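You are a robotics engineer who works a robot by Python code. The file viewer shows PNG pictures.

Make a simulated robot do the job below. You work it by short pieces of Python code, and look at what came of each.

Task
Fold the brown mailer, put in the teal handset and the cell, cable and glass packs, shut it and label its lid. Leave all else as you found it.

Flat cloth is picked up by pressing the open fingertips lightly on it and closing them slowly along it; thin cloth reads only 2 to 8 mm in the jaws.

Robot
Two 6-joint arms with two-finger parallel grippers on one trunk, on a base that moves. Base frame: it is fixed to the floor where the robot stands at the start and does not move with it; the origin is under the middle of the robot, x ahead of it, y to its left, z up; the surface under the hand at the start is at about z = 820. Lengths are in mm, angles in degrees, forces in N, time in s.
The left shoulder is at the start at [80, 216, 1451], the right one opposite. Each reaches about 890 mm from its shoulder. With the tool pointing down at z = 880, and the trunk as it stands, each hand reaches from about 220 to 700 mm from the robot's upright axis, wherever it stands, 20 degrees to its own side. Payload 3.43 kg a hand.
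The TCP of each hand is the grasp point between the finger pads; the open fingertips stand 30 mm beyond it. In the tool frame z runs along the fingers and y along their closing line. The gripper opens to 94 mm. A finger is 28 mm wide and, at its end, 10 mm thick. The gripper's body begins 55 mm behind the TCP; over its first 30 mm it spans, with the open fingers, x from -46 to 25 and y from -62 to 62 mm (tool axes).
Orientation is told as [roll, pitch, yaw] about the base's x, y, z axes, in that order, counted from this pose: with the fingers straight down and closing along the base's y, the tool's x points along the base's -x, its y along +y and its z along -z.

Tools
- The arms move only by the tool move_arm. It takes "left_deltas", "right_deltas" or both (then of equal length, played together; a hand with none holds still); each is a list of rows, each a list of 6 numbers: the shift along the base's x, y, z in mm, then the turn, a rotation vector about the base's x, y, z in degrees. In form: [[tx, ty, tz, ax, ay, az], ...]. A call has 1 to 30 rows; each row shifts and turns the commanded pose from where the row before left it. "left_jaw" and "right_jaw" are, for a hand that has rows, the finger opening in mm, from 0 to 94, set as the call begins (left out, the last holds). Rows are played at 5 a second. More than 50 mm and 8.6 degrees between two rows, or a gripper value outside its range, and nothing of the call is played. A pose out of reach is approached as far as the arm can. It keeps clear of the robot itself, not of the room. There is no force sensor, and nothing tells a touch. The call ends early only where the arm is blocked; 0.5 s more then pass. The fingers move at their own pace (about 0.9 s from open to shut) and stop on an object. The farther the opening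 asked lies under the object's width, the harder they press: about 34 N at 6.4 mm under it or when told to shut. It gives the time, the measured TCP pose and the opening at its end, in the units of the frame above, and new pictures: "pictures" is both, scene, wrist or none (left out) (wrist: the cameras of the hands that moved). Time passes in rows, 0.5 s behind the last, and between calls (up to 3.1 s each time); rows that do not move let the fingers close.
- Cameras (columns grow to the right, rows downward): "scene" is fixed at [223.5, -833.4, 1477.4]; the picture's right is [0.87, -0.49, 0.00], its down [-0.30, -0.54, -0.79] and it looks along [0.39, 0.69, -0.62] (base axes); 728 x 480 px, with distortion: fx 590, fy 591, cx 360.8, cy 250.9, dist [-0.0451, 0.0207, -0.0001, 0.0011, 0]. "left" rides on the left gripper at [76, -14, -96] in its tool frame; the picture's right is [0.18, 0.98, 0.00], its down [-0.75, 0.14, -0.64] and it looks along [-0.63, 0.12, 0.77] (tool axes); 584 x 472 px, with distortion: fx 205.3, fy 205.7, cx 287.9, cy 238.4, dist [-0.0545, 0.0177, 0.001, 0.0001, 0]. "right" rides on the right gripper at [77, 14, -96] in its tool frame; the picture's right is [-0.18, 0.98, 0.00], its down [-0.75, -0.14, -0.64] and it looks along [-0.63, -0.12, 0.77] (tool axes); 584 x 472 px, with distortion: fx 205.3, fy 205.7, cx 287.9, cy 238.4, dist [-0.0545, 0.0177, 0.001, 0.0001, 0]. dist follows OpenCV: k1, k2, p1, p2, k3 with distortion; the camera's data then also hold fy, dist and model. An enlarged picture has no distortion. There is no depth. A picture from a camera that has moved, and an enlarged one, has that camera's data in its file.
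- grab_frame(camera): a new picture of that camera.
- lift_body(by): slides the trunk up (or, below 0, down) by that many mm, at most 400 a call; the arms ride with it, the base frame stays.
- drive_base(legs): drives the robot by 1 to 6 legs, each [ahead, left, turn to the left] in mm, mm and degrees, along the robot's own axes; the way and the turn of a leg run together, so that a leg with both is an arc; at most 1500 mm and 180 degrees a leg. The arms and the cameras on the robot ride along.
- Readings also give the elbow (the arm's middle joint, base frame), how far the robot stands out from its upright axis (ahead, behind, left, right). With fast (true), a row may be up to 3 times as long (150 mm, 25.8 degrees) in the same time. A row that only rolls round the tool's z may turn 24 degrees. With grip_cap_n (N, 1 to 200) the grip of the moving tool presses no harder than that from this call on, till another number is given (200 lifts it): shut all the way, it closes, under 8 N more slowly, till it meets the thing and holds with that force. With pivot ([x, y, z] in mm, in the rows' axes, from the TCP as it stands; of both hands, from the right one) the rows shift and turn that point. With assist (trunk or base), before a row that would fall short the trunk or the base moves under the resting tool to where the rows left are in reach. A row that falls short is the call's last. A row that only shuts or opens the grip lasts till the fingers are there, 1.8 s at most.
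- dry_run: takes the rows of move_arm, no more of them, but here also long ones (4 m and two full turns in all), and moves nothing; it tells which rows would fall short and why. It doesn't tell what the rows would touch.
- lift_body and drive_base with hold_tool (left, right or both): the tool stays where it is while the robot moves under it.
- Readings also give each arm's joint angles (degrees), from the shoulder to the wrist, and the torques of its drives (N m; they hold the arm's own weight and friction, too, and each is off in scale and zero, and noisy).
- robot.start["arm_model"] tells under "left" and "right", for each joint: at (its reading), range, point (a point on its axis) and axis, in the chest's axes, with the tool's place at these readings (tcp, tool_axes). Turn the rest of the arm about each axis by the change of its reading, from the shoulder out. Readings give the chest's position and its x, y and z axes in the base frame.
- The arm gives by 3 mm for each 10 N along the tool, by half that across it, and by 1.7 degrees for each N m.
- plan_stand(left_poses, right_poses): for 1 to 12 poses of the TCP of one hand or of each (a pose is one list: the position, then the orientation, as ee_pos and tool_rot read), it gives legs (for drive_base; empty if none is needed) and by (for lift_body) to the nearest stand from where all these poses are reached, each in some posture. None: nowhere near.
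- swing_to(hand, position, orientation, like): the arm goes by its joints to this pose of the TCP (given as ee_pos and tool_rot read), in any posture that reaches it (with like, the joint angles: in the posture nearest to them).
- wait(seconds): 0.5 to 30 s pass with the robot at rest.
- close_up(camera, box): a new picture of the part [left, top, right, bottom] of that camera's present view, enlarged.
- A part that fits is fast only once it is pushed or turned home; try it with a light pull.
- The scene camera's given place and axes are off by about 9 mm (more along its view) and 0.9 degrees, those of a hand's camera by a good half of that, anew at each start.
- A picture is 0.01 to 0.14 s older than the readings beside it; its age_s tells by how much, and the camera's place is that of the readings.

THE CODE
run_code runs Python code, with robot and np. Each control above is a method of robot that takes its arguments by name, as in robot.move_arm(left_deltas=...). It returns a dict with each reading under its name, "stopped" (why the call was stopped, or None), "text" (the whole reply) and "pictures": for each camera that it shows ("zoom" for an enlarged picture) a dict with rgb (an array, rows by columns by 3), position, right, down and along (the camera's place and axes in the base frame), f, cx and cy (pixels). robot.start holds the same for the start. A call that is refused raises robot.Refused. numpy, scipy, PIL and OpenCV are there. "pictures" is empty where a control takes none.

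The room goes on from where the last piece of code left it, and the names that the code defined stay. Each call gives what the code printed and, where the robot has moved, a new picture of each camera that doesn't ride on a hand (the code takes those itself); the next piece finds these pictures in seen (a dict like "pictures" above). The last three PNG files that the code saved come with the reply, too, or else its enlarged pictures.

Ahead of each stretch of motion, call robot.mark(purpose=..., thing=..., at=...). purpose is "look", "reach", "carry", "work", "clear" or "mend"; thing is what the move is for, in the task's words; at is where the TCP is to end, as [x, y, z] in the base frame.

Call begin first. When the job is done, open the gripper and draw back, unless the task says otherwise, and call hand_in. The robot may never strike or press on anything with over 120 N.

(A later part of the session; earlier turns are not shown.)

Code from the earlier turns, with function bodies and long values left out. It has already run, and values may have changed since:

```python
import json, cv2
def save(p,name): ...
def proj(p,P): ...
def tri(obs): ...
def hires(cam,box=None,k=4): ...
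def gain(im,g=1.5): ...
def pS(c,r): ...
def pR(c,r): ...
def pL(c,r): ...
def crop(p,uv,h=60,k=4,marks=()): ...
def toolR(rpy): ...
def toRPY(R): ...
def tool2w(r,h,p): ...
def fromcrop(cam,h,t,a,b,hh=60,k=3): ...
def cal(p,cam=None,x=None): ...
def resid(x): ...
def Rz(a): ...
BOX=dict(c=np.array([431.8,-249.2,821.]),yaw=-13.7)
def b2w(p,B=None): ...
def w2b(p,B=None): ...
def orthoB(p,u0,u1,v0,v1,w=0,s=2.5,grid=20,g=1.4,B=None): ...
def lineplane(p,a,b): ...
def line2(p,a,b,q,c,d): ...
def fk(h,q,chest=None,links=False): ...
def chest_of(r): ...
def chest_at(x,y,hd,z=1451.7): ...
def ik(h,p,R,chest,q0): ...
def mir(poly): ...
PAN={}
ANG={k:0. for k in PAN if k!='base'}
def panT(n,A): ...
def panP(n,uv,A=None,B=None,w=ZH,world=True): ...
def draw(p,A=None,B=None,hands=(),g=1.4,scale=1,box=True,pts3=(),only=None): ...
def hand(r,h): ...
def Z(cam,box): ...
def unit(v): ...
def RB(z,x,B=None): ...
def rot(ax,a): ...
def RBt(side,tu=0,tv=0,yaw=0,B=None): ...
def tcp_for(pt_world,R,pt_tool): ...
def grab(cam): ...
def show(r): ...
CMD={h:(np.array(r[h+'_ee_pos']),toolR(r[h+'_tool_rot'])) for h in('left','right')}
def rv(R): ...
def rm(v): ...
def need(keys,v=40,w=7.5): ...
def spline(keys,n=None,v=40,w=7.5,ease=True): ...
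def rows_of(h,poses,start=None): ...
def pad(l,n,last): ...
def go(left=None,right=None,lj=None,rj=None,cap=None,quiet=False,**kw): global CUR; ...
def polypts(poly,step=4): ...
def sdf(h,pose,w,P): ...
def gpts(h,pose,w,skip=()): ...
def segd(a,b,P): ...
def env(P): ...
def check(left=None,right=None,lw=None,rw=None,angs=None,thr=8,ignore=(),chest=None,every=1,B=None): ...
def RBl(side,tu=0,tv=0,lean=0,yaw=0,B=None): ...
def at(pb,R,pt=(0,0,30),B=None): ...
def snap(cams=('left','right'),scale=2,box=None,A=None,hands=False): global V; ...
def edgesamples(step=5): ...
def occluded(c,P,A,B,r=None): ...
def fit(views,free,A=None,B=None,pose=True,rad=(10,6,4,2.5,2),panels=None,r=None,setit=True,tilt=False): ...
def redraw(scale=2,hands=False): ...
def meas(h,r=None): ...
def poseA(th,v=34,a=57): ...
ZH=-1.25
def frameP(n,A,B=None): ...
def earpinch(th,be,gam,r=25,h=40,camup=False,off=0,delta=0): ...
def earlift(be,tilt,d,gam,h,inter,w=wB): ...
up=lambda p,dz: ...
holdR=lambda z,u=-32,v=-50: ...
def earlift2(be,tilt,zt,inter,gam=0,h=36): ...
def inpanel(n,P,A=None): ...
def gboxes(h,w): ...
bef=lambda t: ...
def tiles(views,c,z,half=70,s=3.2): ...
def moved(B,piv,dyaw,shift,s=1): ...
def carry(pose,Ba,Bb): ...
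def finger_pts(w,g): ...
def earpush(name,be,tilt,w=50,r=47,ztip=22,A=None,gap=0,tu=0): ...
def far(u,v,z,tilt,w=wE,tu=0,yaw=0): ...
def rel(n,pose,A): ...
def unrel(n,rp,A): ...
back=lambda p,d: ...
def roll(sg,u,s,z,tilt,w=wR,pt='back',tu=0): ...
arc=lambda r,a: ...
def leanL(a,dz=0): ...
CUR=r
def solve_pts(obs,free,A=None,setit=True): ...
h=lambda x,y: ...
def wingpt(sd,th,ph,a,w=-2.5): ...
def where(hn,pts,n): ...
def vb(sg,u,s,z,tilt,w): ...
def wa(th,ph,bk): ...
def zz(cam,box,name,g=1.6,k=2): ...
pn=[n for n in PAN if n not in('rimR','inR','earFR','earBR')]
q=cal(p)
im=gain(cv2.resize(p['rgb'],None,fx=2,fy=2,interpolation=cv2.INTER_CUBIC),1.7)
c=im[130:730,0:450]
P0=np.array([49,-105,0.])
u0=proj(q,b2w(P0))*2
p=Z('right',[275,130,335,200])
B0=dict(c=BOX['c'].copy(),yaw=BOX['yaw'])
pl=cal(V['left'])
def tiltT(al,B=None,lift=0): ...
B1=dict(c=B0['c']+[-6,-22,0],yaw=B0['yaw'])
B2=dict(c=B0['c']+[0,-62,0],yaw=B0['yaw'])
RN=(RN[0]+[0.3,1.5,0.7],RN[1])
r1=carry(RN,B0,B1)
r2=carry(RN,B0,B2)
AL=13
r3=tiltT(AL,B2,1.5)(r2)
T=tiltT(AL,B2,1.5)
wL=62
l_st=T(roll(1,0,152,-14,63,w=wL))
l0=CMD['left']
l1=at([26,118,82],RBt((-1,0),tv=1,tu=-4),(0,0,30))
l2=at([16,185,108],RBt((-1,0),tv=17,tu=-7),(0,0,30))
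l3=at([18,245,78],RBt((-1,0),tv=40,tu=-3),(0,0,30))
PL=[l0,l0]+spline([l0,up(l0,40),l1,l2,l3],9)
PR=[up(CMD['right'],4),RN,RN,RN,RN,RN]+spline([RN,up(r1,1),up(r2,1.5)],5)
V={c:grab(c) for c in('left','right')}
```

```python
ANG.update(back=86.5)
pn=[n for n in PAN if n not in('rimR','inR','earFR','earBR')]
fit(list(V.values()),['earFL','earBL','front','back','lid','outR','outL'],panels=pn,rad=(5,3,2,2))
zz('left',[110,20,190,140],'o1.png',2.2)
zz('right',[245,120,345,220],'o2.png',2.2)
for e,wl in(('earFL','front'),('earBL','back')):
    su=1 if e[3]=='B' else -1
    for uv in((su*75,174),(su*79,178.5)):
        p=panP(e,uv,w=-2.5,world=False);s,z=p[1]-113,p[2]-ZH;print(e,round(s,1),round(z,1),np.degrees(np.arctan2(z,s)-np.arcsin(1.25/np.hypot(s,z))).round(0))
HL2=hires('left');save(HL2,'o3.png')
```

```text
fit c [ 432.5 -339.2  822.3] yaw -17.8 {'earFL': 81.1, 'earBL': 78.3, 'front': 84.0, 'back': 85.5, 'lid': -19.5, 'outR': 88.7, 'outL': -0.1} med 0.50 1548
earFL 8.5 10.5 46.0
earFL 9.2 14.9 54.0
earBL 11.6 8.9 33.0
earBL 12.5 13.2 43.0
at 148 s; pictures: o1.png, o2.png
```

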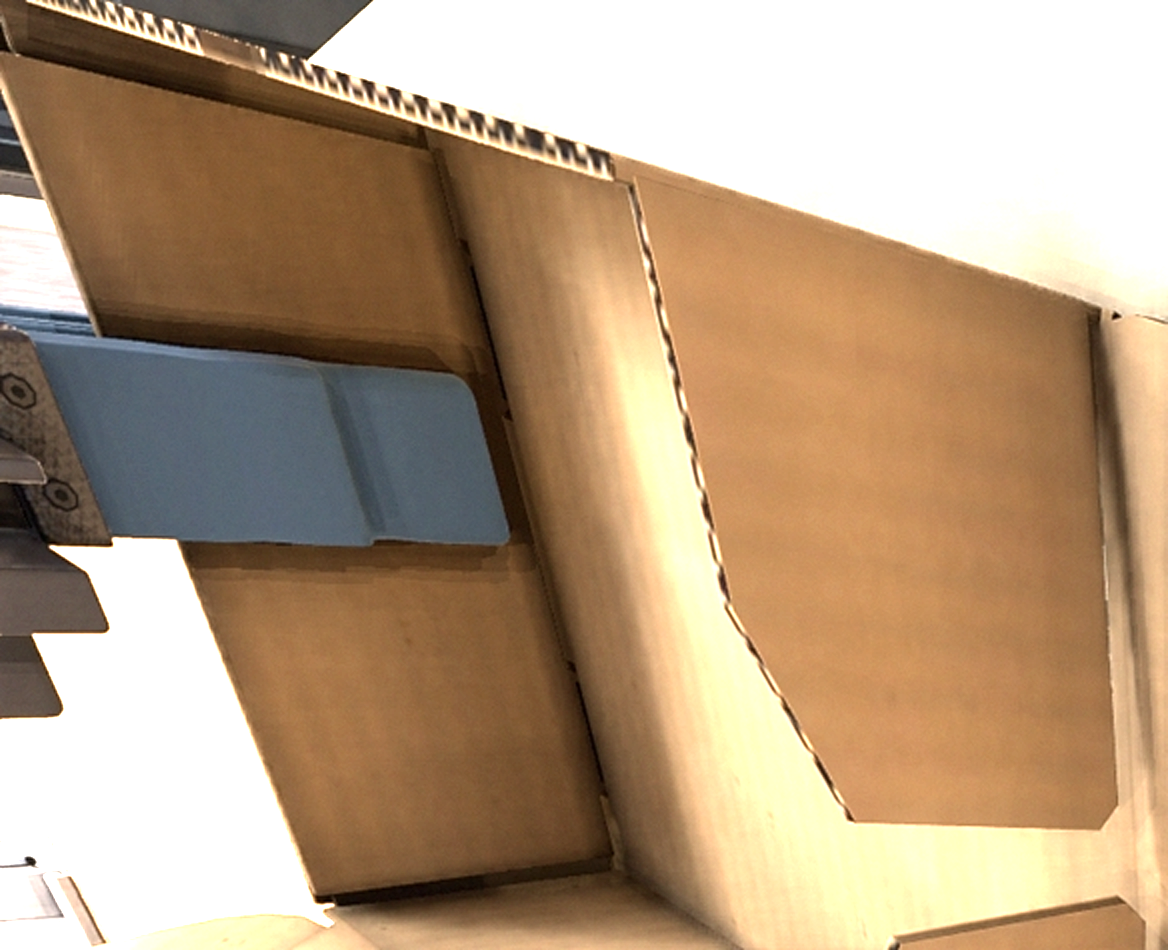

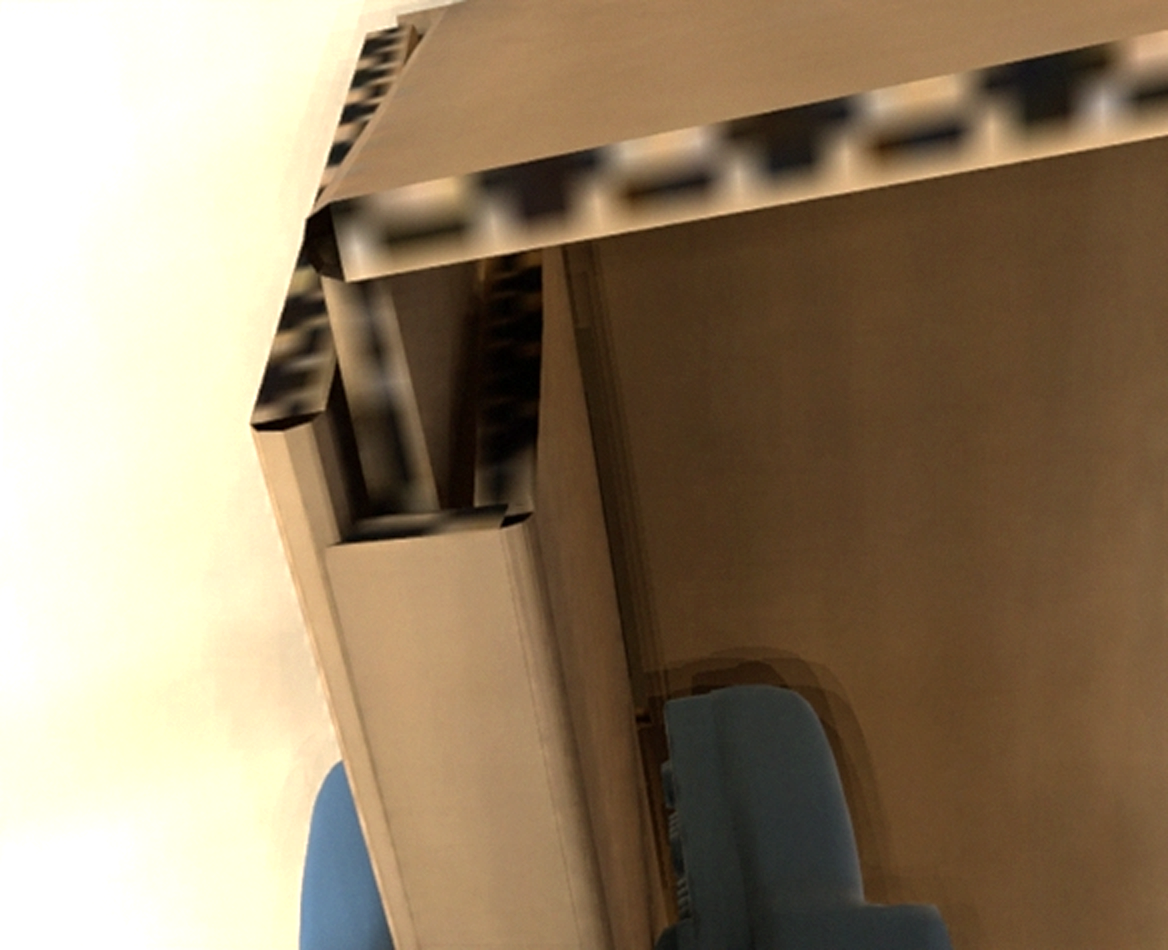

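```python
CMD['left']=(CMD['left'][0]+[-0.3,0.3,-1.8],CMD['left'][1])
e0=roll(1,30,40,44,22,w=wL);e1=roll(1,30,12,42,18,w=wL);e2=roll(1,30,-47.5,42,18,w=wL)
PL=spline([CMD['left'],e0,e1],4,ease=False)+spline([e1,e2],4)
AS=[ANG]*4+[dict(ANG,earBL=b) for b in(95,122,140,146)]
check(left=PL,angs=AS,thr=6,ignore=('outR','rimR','inR','earFR','earBR'))
robot.mark(purpose='work',thing='left back ear of the brown mailer',at=[float(x) for x in e2[0]])
go(left=PL)
ANG['earBL']=146
V={c:grab(c) for c in('left','right')}
V['zoom']=Z('scene',[170,200,470,470])
redraw()
```

```text
0 |L J[  21    4   98   35 -100    3] |R J[ -9  22  75  -2 -96  -7]
 1 |L J[ 13   6  95  29 -97   8] |R J[ -9  22  75  -2 -96  -7]
 2 |L J[  5   9  91  23 -95  14] |R J[ -9  22  75  -2 -96  -7]
 3 |L J[ -2  12  89  17 -95  21] earBL:tip 3.3 |R J[ -9  22  75  -2 -96  -7]
 4 |L J[ -4  13  88  17 -94  22] earBL:tip 5.9 |R J[ -9  22  75  -2 -96  -7]
 5 |L J[ -6  14  86  17 -93  24] earBL:tip 2.3 |R J[ -9  22  75  -2 -96  -7]
 6 |L J[ -8  15  85  16 -92  27] earBL:tip 0.1 |R J[ -9  22  75  -2 -96  -7]
 7 |L J[ -9  16  84  16 -91  27] earBL:tip 1.6 |R J[ -9  22  75  -2 -96  -7]
t 149.8 stopped None
  left [ 493.2 -240.1  878.1] [-17.8, 0.3, -18.0] w 62.2 B [ 27.5 112.9  55.8] err [-2.6 -0.1 -0.8] rot 0.4 
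     q [-9.6, 15.7, 0.0, 83.9, 16.0, -91.7, 27.6] tq [0.92, 12.1, 1.29, 5.81, 0.12, 0.57, 0.1]
  right [ 384.9 -437.4  865.9] [-1.7, -0.2, -17.8] w 12.7 B [ -15.4 -108.    43.6] err [-0.1 -1.9 -1.6] rot 0.3 
     q [-9.0, 21.7, 0.0, 74.4, -1.7, -95.8, -7.5] tq [-0.61, 16.29, -0.28, 5.81, -0.13, -0.1, 0.17]
  chest [-0.5, -0.7, 1396.7] [-1.5, -1.2, -34.4]
at 150 s; pictures: scene, o1.png, o2.png, o3.png
```

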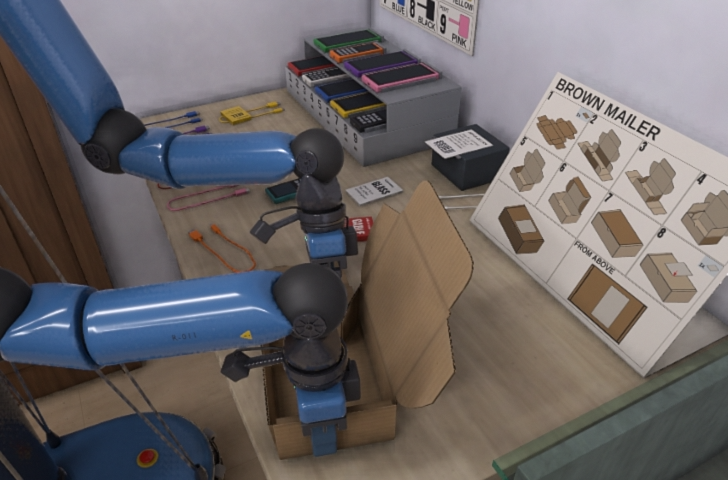

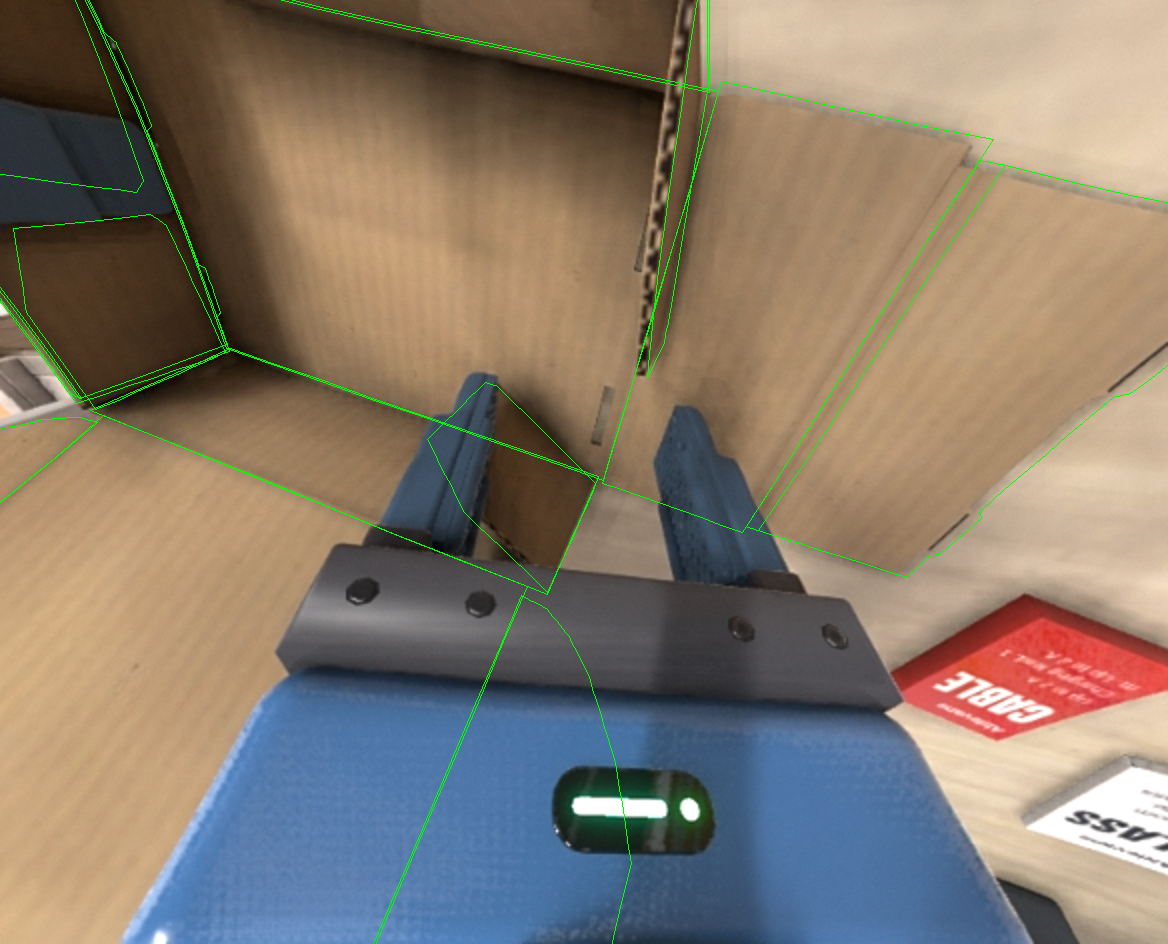

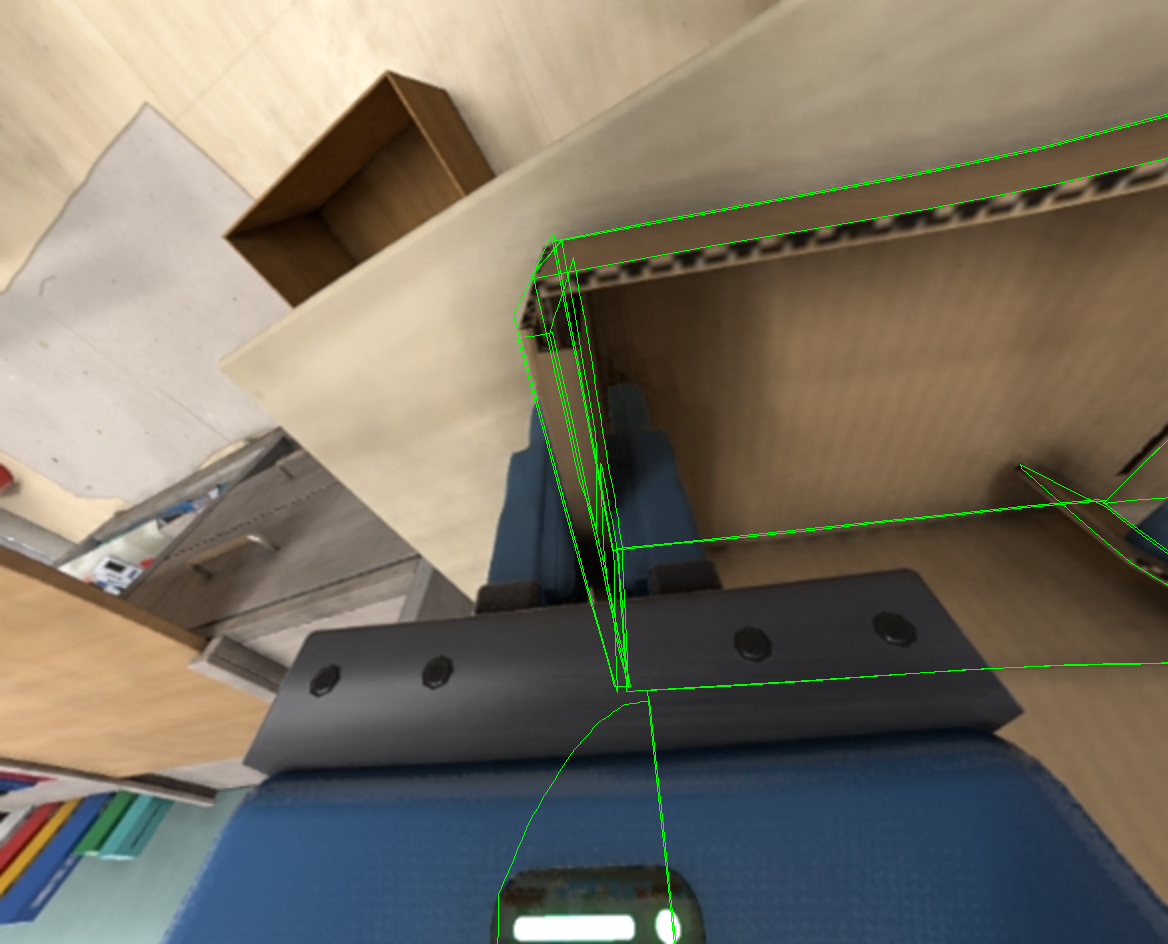

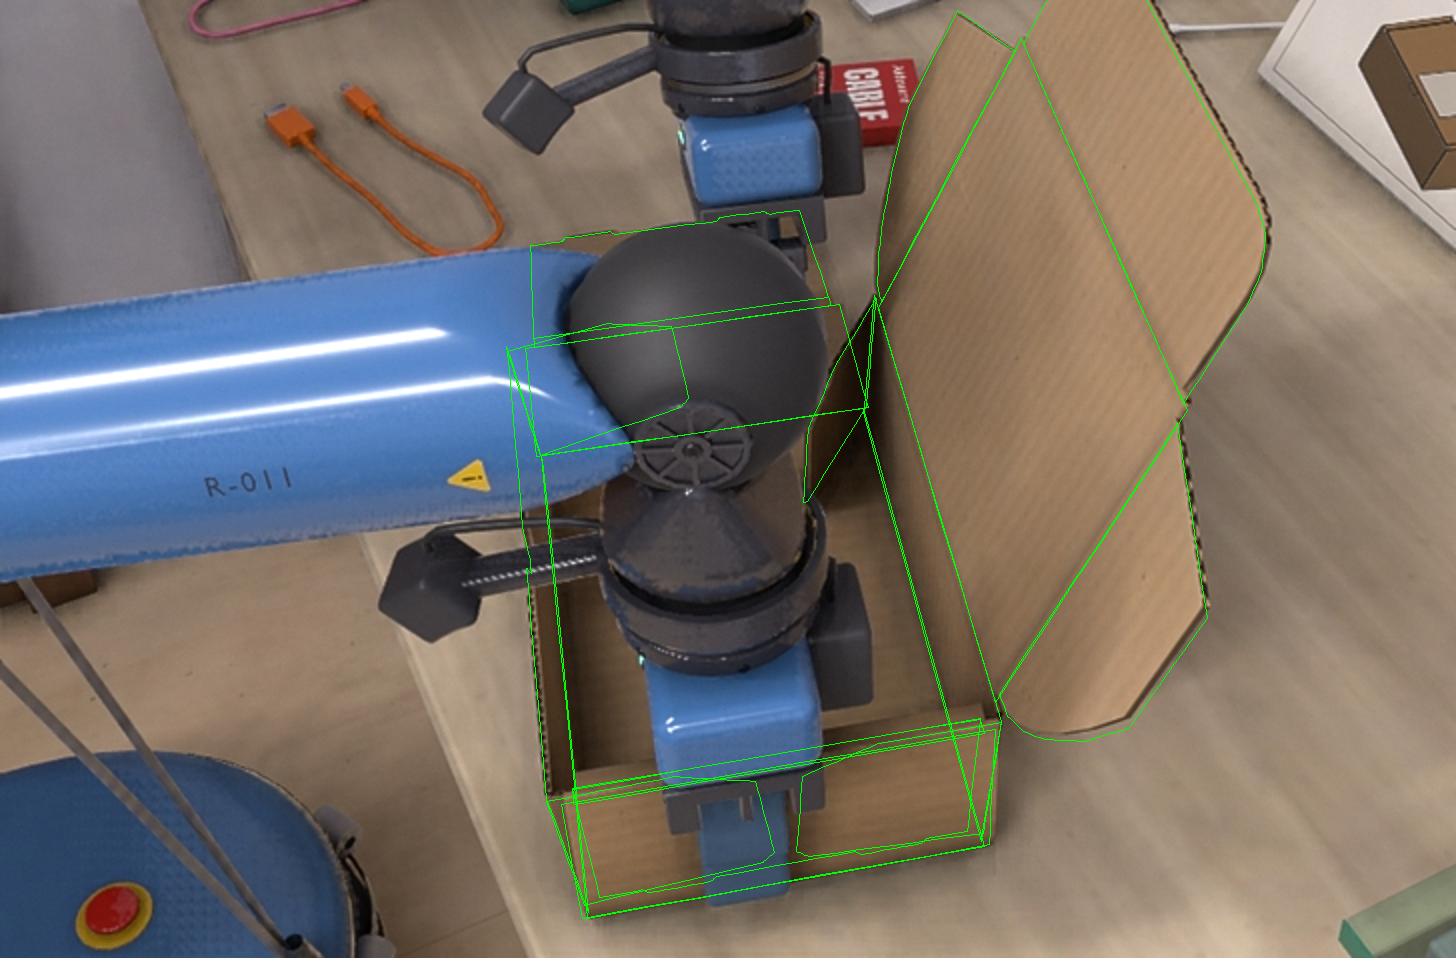

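```python
e3=roll(1,34,-48,42,18,w=wL)
T=tiltT(AL,BOX,1.5)
rA=CMD['right'];r3=tiltT(AL,BOX,0)(rA)
l_st=T(roll(1,2,153,-15,63,w=wL))
k1=roll(1,27,10,46,20,w=wL);k2=roll(1,12,85,62,34,w=wL)
PL=[e3]*7+spline([e3,k1,k2,l_st],8)
PR=[rA]*12+spline([rA,r3],5)
check(left=PL,right=PR,angs=[dict(ANG,earBL=150)]*7+[dict(ANG,earBL=b) for b in(140,100,85)],thr=6,ignore=('outR','rimR','inR','earFR','earBR'),every=2)
robot.mark(purpose='reach',thing='left side wall of the brown mailer',at=[float(x) for x in l_st[0]])
go(left=PL,right=PR)
ANG['earBL']=85
def untilt(p,al,lift=0):
    "picture as if the box stood flat"
    Q=rot(Rz(BOX['yaw'])@[1,0,0],-al);o=b2w([0,-114.25,-2.5]);q=cal(p);q=dict(q)
    q['position']=o+Q@(np.array(q['position'])-[0,0,lift]-o)
    for k in('right','down','along'): q[k]=Q@np.array(q[k])
    return q
V={c:grab(c) for c in('left',)}
V['zoom']=Z('scene',[170,200,470,470])
for i,p in enumerate(V.values()): save(draw(untilt(p,AL),scale=2,g=1.2),'o%d.png'%(i+1))
```

```text
0 |L J[ -9  16  83  16 -91  27] earBL:tip 0.7 |R J[ -9  22  75  -2 -96  -7]
 2 |L J[ -9  16  83  16 -91  27] earBL:tip 0.7 |R J[ -9  22  75  -2 -96  -7]
 4 |L J[ -9  16  83  16 -91  27] earBL:tip 0.7 |R J[ -9  22  75  -2 -96  -7]
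 6 |L J[ -9  16  83  16 -91  27] earBL:tip 0.7 |R J[ -9  22  75  -2 -96  -7]
 8 |L J[ -3  12  89  19 -94  22] |R J[ -9  22  75  -2 -96  -7]
10 |L J[ 10   6  94  30 -96  11] |R J[ -9  22  75  -2 -96  -7]
12 |L J[ 23   5  92  42 -99   0] |R J[ -8  22  74   0 -96  -8]
14 |L J[  30    6   86   49 -102   -7] |R J[ -5  23  73   6 -97 -10]
16 |L J[  30    6   86   49 -102   -7] |R J[ -3  24  71  11 -97 -12]
t 154.3 stopped None
  left [528.  -45.4 880.2] [-50.0, 0.0, -18.0] w 62.2 B [  1.2 308.9  57.9] err [-0.6  0.5 -1.1] rot 0.2 
     q [30.0, 5.4, 0.0, 86.4, 49.5, -101.7, -7.4] tq [-0.04, 9.04, 1.27, 5.5, 0.56, -0.04, 0.18]
  right [ 382.3 -448.   866.9] [10.7, 0.5, -17.9] w 12.6 B [ -14.6 -118.9   44.6] err [ 0.6 -2.1 -1.2] rot 0.6 
     q [-2.9, 23.8, 0.0, 70.7, 10.2, -97.4, -12.4] tq [-0.51, 17.62, -0.03, 6.51, 0.48, 0.02, 0.09]
  chest [-0.1, -0.9, 1396.7] [-1.5, -1.2, -34.4]
at 154 s; pictures: scene, o1.png, o2.png
```

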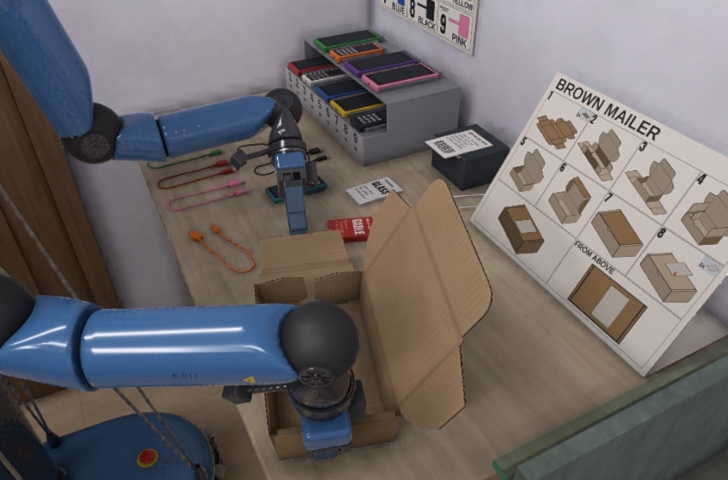

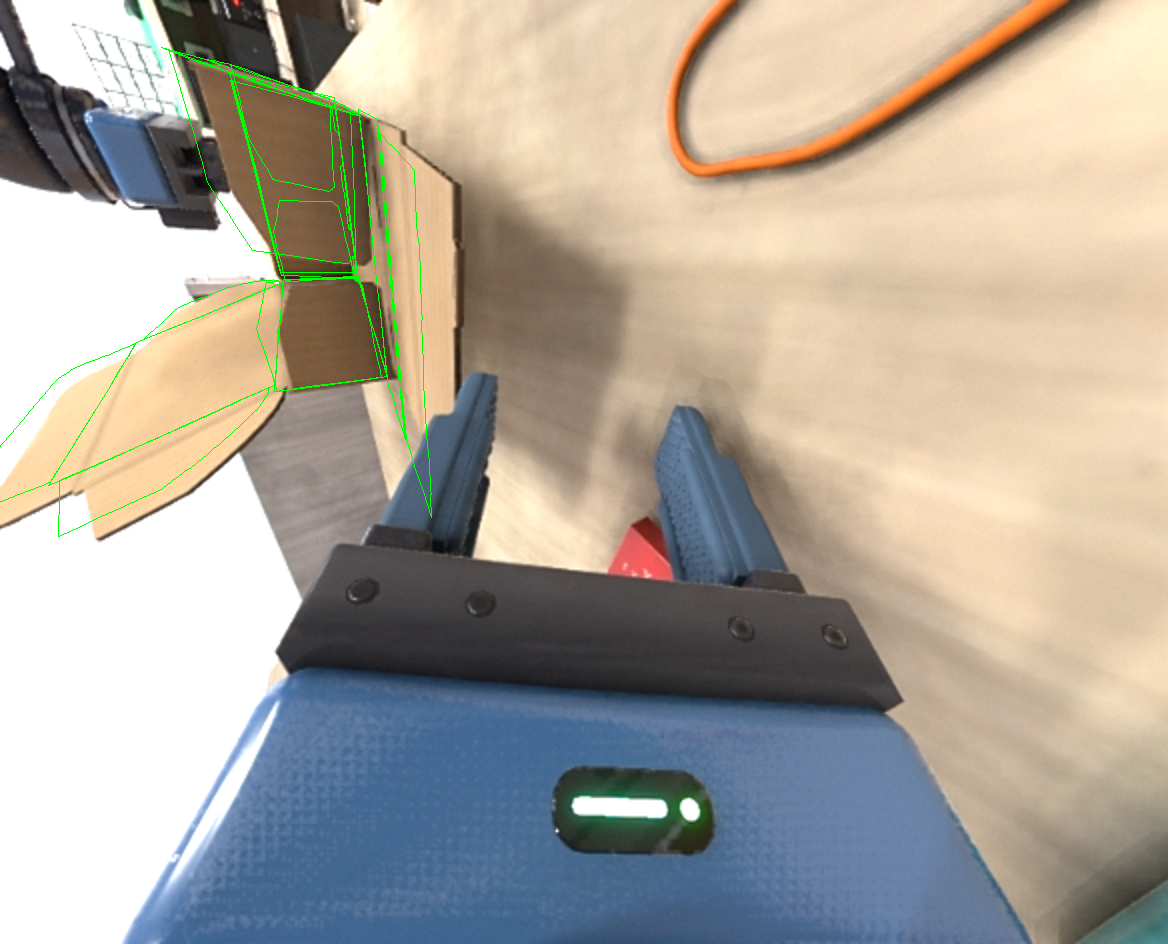

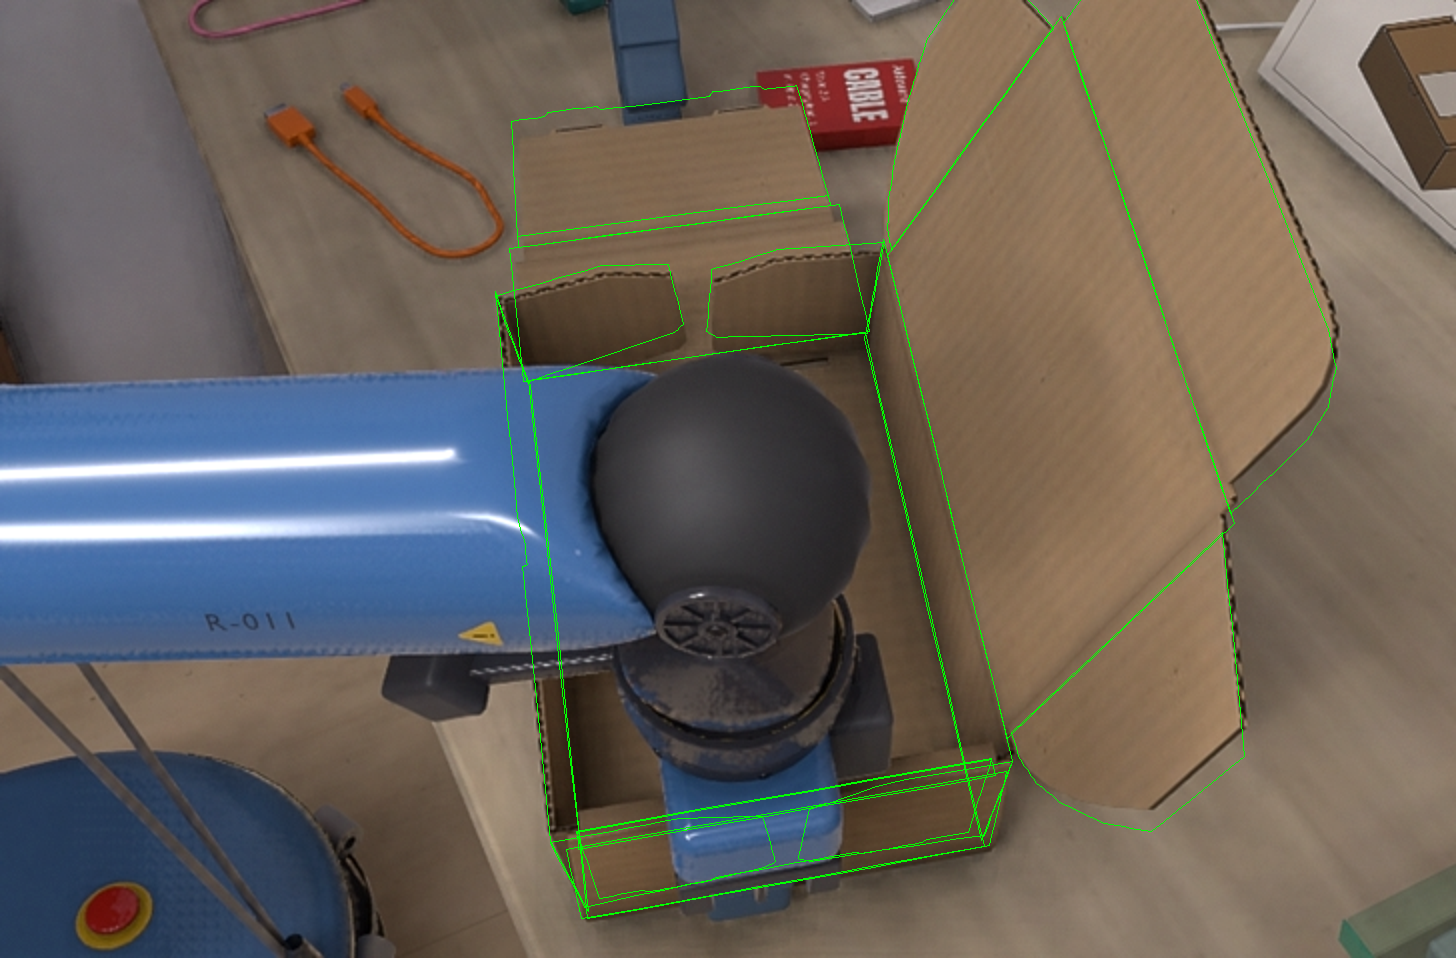

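```python
X,e=tri([(cal(V['left']),h(461,185)),(cal(V['zoom']),h(514,139))]);print(np.round(w2b(X),1),e)
X,e=tri([(cal(V['left']),h(406,131)),(cal(V['zoom']),h(511,262))]);print(np.round(w2b(X),1),e)
pl=meas('left')
for y,z in((-41,30),(-41,6),(41,30)): print(np.round(w2b(pl[0]+pl[1]@[0,y,z]),1))
class NoCal(dict): pass
_cal=cal
def fit_t(al,free,**k):
    global cal
    vs=[untilt(p,al) for p in V.values()]
    cal=lambda p,*a,**kk:p
    try: return fit(vs,free,**k)
    finally: cal=_cal
pn=[n for n in PAN if n not in('rimR','inR','earFR','earBR')]
for al in(10,10.5,11,11.5):
    print(al,end=' ');fit_t(al,['earFL','earBL','front','back','lid','outL'],panels=pn,rad=(6,3,2,2),setit=False)
```

```text
[-65.1 247.7  69.9] [1.0, 1.0]
[-72.2 176.9  56.2] [1.1, 1.1]
[  1.  259.6  70. ]
[  1.1 278.   85.5]
[  1.3 312.3   7.2]
10 fit c [ 433.6 -340.2  822.3] yaw -17.9 {'earFL': 79.3, 'earBL': 86.2, 'front': 82.3, 'back': 87.1, 'lid': -22.7, 'outL': 2.4} med 0.44 1131
10.5 fit c [ 433.5 -340.4  822.3] yaw -17.9 {'earFL': 79.5, 'earBL': 85.4, 'front': 82.3, 'back': 86.9, 'lid': -22.4, 'outL': 1.3} med 0.39 1146
11 fit c [ 433.9 -339.1  822.3] yaw -17.8 {'earFL': 81.8, 'earBL': 86.8, 'front': 82.6, 'back': 86.9, 'lid': -22.1, 'outL': -0.1} med 0.32 1111
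11.5 fit c [ 433.9 -338.   822.3] yaw -17.8 {'earFL': 83.8, 'earBL': 89.0, 'front': 83.3, 'back': 86.6, 'lid': -21.6, 'outL': -0.7} med 0.38 1133
at 154 s; pictures: none, as the robot has not moved
```

```python
fit_t(11,['earFL','earBL','front','back','lid'],panels=pn,rad=(6,3,2,2),pose=False)
def wingpt(sd,th,ph,a,w=-2.5):
    sg=1 if sd=='L' else -1
    A=dict(ANG);A.update({'out'+sd:th,'rim'+sd:min(ph,90),'in'+sd:max(ph-90,0)})
    p=panP('in'+sd,[0,sg*(188.5+a)],A,w=w,world=False)
    return abs(p[1])-113,p[2]-ZH,A
def lkey(al,th,ph,tw):
    tr=tw+al
    if th+ph<90-tr:
        s,z,A=wingpt('L',th,ph,66.5);s-=17*np.sin(np.radians(tr));z-=17*np.cos(np.radians(tr))
    else: s,z,A=wingpt('L',th,ph,49.5)
    return tiltT(al)(roll(1,1,s,z,tr,w=wL)),A
K=[(14,0,0,50),(14,9,5,50),(13,20,10,50),(10,33,15,50),(7,45,20,48),(3.5,57,25,46),(0,68,30,44),(0,78,36,41),(0,84,43,37),(0,86,47,35)]
KP=[lkey(*k) for k in K]
under=(KP[0][0][0]+b2w([0,3,-5])-b2w([0,0,0]),KP[0][0][1])
mid=(0.5*(CMD['left'][0]+under[0]),under[1])
PL=[CMD['left'],CMD['left'],mid,under]+[k[0] for k in KP]
PR=[tiltT(a)(rA) for a in(14.5,16,16,16)]+[tiltT(k[0]*16/14 if k[0]>=14 else k[0]*1.05)(rA) for k in K]
for p in PL: print(np.round(w2b(p[0]+p[1]@[0,-41,30]),1),np.round(w2b(p[0]+p[1]@[0,31,30]),1))
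check(left=PL[-4:],right=PR[-4:],angs=[k[1] for k in KP[-4:]],thr=6,ignore=('outR','rimR','inR','earFR','earBR'))
print(robot.dry_run(left_deltas=rows_of('left',PL),right_deltas=rows_of('right',PR))['text'][:300])
```

```text
fit c [ 432.5 -339.2  822.3] yaw -17.8 {'earFL': 80.4, 'earBL': 86.1, 'front': 83.8, 'back': 85.7, 'lid': -20.6} med 0.45 1093
[  2.  259.3  71.1] [  2.  305.6  16. ]
[  2.  259.3  71.1] [  2.  305.6  16. ]
[  1.5 246.7  71. ] [  1.5 293.   15.9]
[  1.  234.   70.9] [  1.  280.3  15.7]
[  1.  231.   75.9] [  1.  277.3  20.7]
[  1.  221.5 102.9] [  1.  267.8  47.7]
[  1.  206.6 124.6] [  1.  252.9  69.5]
[  1.  190.6 132. ] [  1.  236.9  76.8]
[  1.  172.3 133.6] [  1.  220.5  80.1]
[  1.  152.3 128.3] [  1.  202.3  76.5]
[  1.  132.5 118.3] [  1.  184.3  68.3]
[  1.  106.  117.9] [  1.  160.4  70.7]
[  1.   87.9 112.9] [  1.  145.4  69.6]
[  1.   80.9 109.5] [  1.  139.9  68.2]
 0 |L J[  9   4 100  44 -95  15] inL:tip 2.3 |R J[ -9  22  75  -2 -96  -7]
 1 |L J[  4   6 100  40 -94  20] inL:tip 2.2 |R J[ -9  22  75  -2 -96  -7]
 2 |L J[  0   7 100  35 -94  23] inL:tip 2.1 |R J[ -9  22  75  -2 -96  -7]
 3 |L J[ -2   8 100  33 -94  25] inL:tip 2.0 |R J[ -9  22  75  -2 -96  -7]
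every row is in reach
at 154 s; pictures: scene
```

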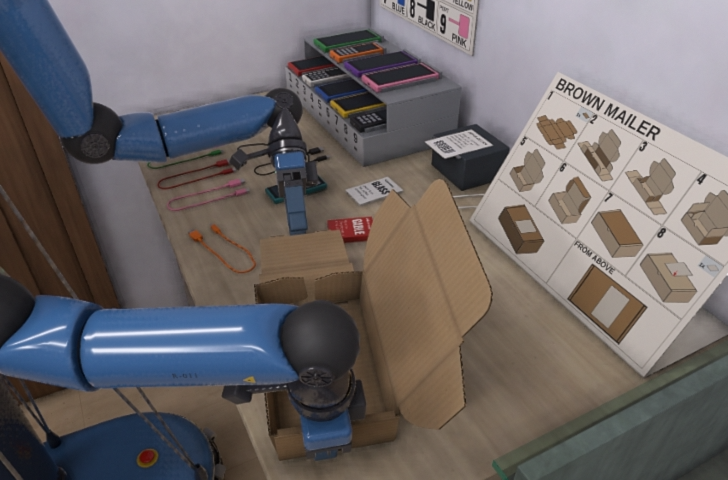

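```python
K=[(14,0,0,50),(14,5,3,50),(14,12,6,50),(13,20,10,50),(11,29,13,50),(9,38,17,49),(6.5,47,21,48),(4,56,25,46),(1.5,65,29,44),(0,73,33,42),(0,80,38,39),(0,84,43,37),(0,86,47,35)]
KP=[lkey(*k) for k in K]
PL=[CMD['left'],CMD['left'],mid,under]+[k[0] for k in KP]
PR=[tiltT(a)(rA) for a in(14.5,16,16,16)]+[tiltT(16 if k[0]>=14 else k[0]*1.08)(rA) for k in K]
robot.mark(purpose='work',thing='left side wall of the brown mailer',at=[float(x) for x in PL[-1][0]])
go(left=PL,right=PR)
ANG.update(KP[-1][1]);ANG.update(earFL=88,earBL=88)
V={c:grab(c) for c in('left','right')}
V['zoom']=Z('scene',[170,200,470,470])
redraw()
```

```text
t 158.1 stopped None
  left [ 471.1 -215.   932.2] [-34.8, -0.1, -17.8] w 61.9 B [ -1.2 130.1 109.9] err [-2.6 -0.9 -0.7] rot 0.2 
     q [-2.0, 7.4, 0.0, 99.8, 32.9, -94.0, 24.8] tq [-1.25, 9.45, 1.25, 6.1, 0.76, 0.64, 0.15]
  right [ 383.9 -438.3  866. ] [-1.5, 0.0, -18.1] w 12.6 B [ -16.1 -109.2   43.7] err [-1.1 -2.8 -1.5] rot 0.4 
     q [-8.9, 21.7, 0.0, 74.6, -1.5, -96.1, -7.5] tq [-1.73, 15.54, -0.26, 6.87, 0.16, 0.03, 0.22]
  chest [-0.4, -0.9, 1396.7] [-1.5, -1.2, -34.4]
at 158 s; pictures: scene, o1.png, o2.png, o3.png
```

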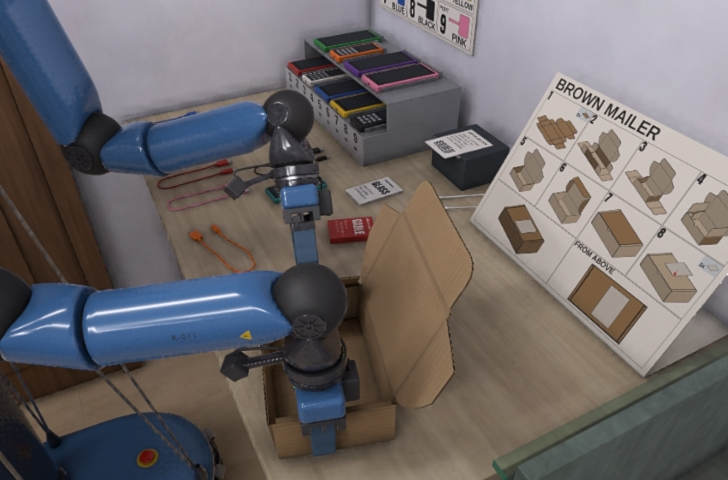

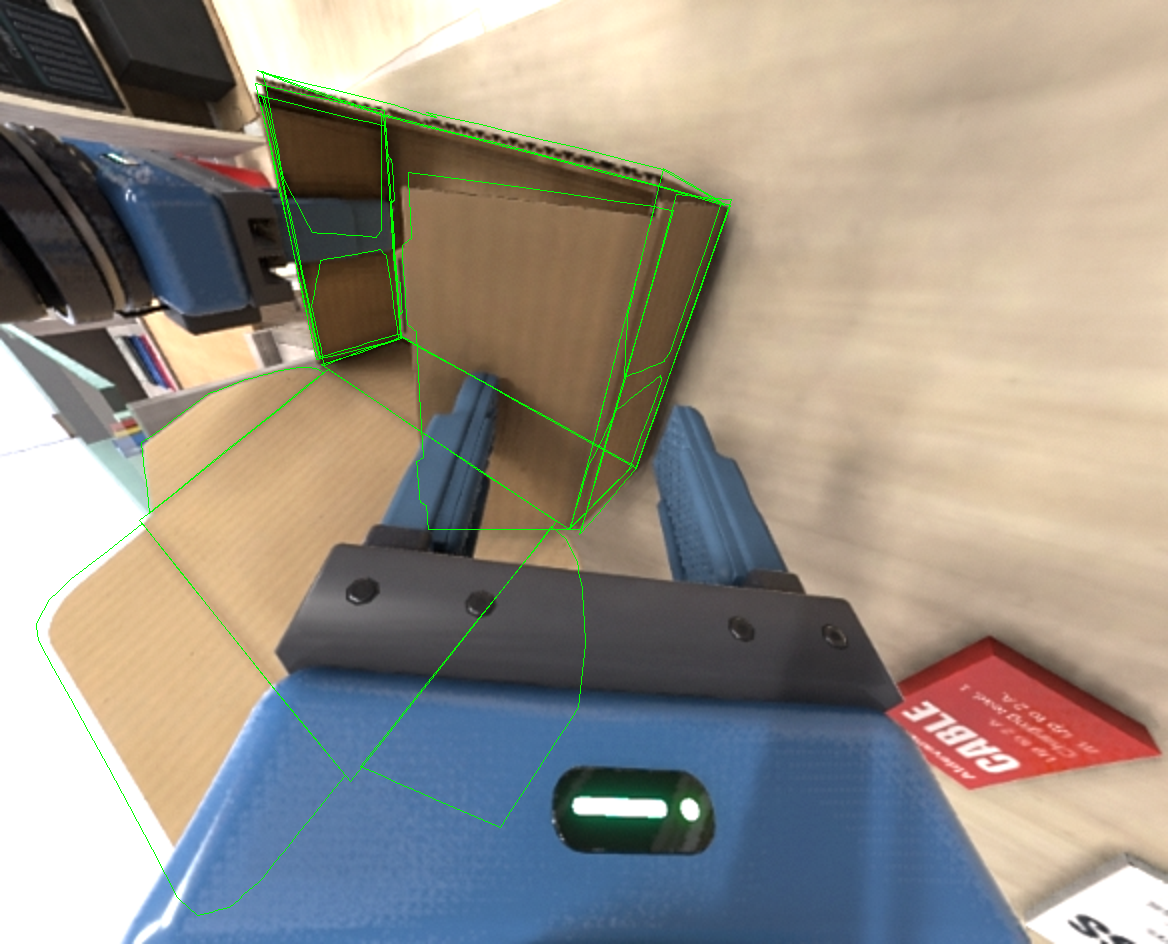

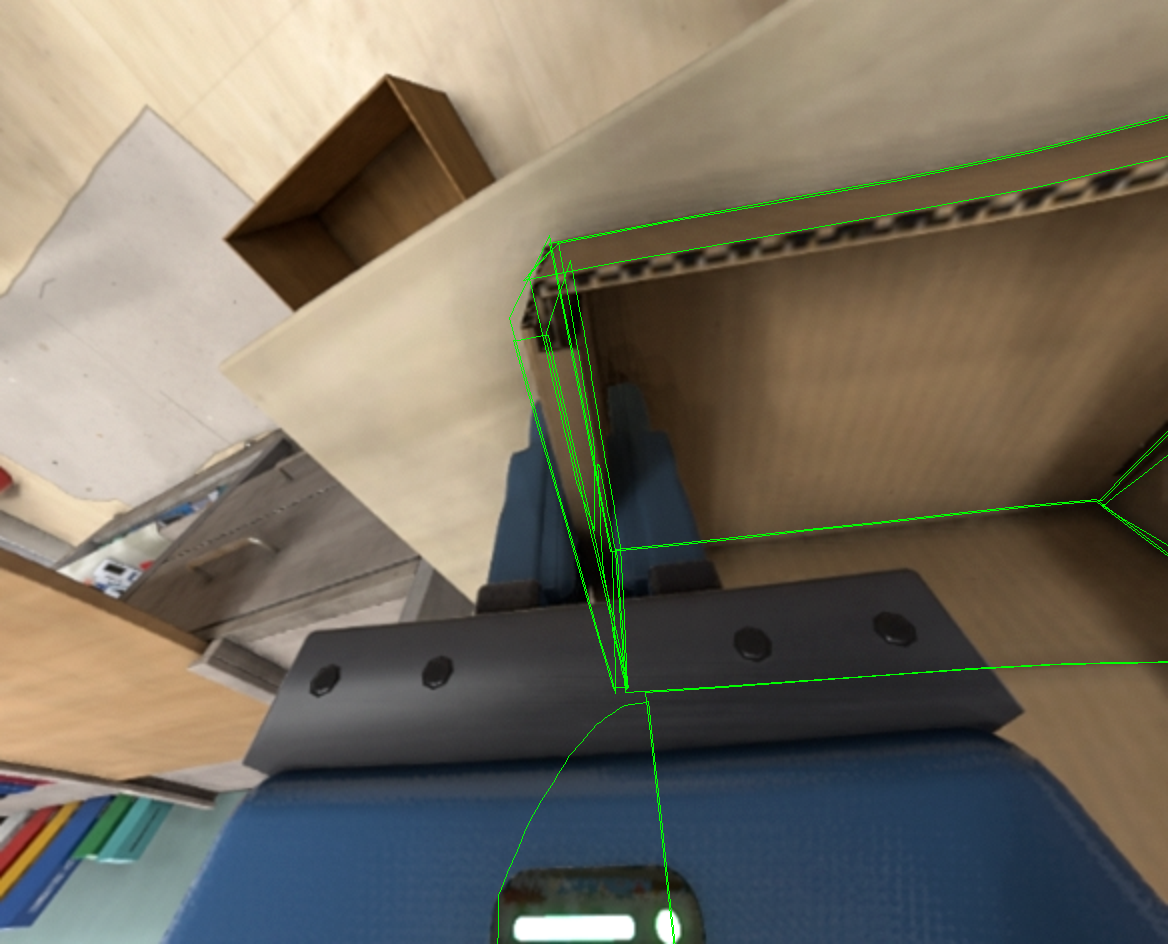

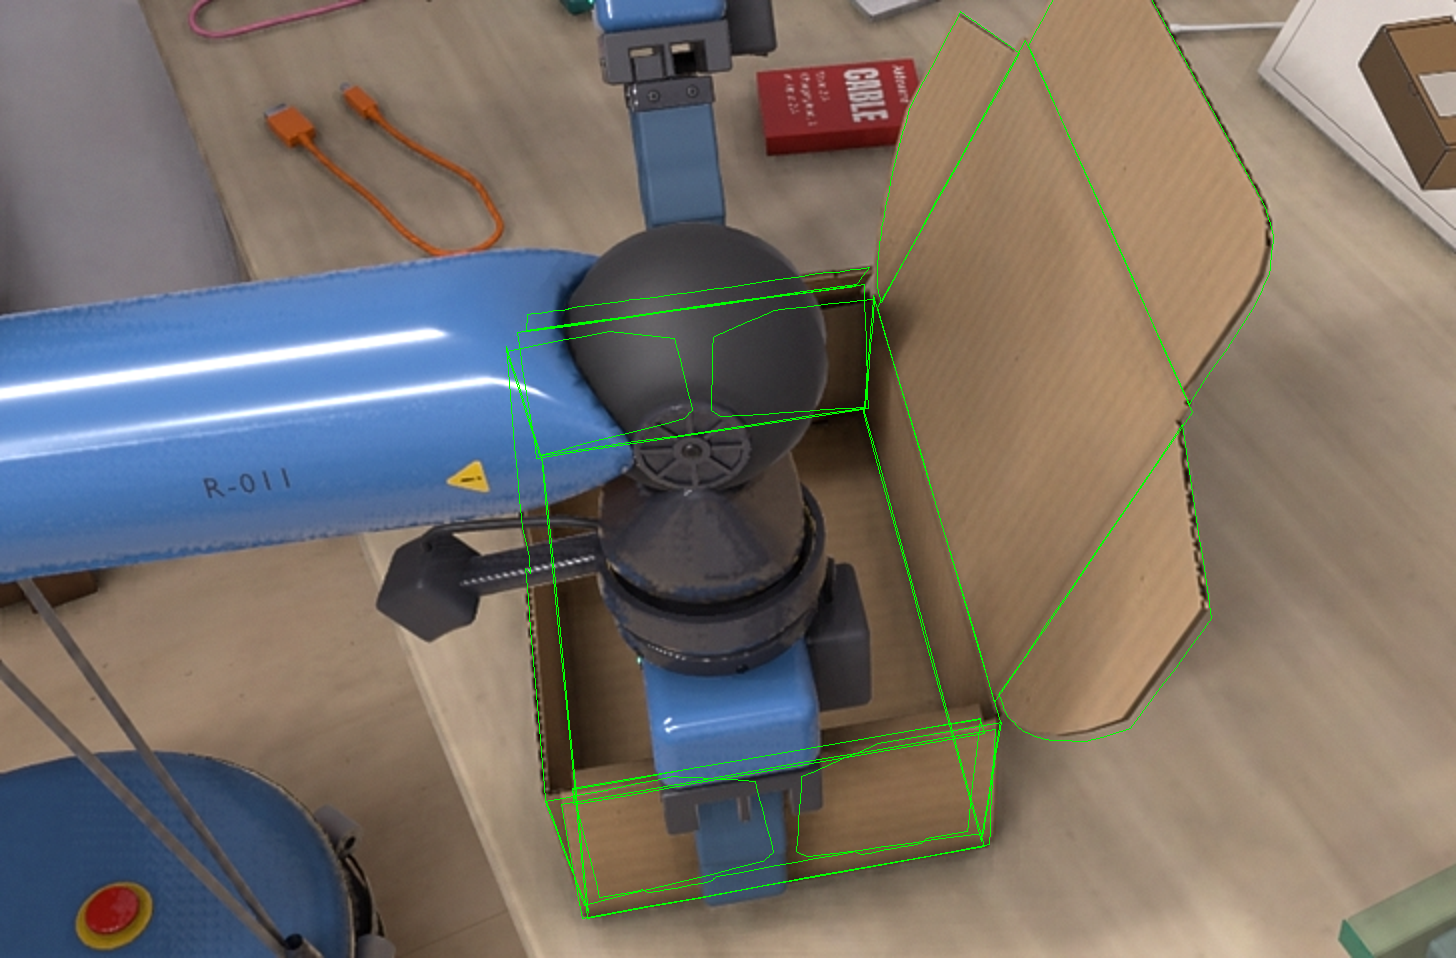

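```python
fit(list(V.values()),['front','back','lid','outL','rimL'],panels=[n for n in PAN if n not in('rimR','inR','earFR','earBR','earFL','earBL')],rad=(4,3,2,2))
where('left',((-41,30),(-31,30),(31,30)),'inL')
UL=2
PL=[]
for th,ph,t in((88,54,31),(88,63,27),(88,73,23),(88,82,20),(88,84,19.5)):
    s,z,A=wingpt('L',th,ph,42);PL.append(roll(1,UL,s+1,z,t,w=wL,pt='pad'))
    print(np.round(w2b(PL[-1][0]+PL[-1][1]@[0,-31,30]),1),np.round(w2b(PL[-1][0]+PL[-1][1]@[0,31,30]),1))
```

```text
fit c [ 431.9 -339.   822.3] yaw -17.8 {'front': 85.0, 'back': 85.5, 'lid': -20.3, 'outL': 88.6, 'rimL': 23.7} med 0.45 1175
-41 30 [ -0.6  79.2 108.7] [ -0.6 233.4  16.3]
-31 30 [ -0.5  87.4 103. ] [ -0.5 225.   10.9]
31 30 [ -0.4 138.3  67.6] [ -0.4 173.  -22.9]
[ 2.  79.4 98.7] [  2.  132.5  66.8]
[ 2.  75.  92.6] [  2.  130.3  64.4]
[ 2.  71.4 85. ] [  2.  128.5  60.8]
[ 2.  69.4 77.8] [  2.  127.6  56.6]
[ 2.  69.1 76.1] [  2.  127.5  55.4]
at 158 s; pictures: none, as the robot has not moved
```

```python
PL=[]
for th,ph,t in((88,54,31),(88,63,27),(88,73,23),(88,82,20),(88,84,19.5)):
    s,z,A=wingpt('L',th,ph,41);PL.append(roll(1,UL,s+1.5,z,t,w=wL,pt='pad'))
robot.mark(purpose='work',thing='left inner wall of the brown mailer',at=[float(x) for x in PL[-1][0]])
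go(left=PL)
ANG.update(A)
V={c:grab(c) for c in('left',)}
V['zoom']=Z('scene',[170,200,470,470])
redraw()
zz('left',[290,75,390,155],'o3.png',1.5);
```

```text
t 159.4 stopped None
  left [ 465.2 -235.5  916.1] [-19.6, 0.0, -18.0] w 62.3 B [  0.1 108.7  93.8] err [-2.1 -0.5 -0.1] rot 0.3 
     q [-11.1, 12.0, 0.0, 95.3, 17.5, -97.7, 31.2] tq [-0.36, 10.32, 1.25, 4.8, 0.23, 0.25, 0.17]
  right [ 383.8 -438.   866.2] [-1.7, -0.1, -18.0] w 12.7 B [ -15.7 -109.    43.9] err [-1.2 -2.5 -1.3] rot 0.2 
     q [-9.1, 21.5, 0.0, 74.8, -1.7, -96.0, -7.4] tq [-1.05, 15.83, -0.31, 5.97, -0.03, 0.02, 0.22]
  chest [-0.6, -1.1, 1396.7] [-1.5, -1.3, -34.4]
at 159 s; pictures: scene, o1.png, o2.png, o3.png
```

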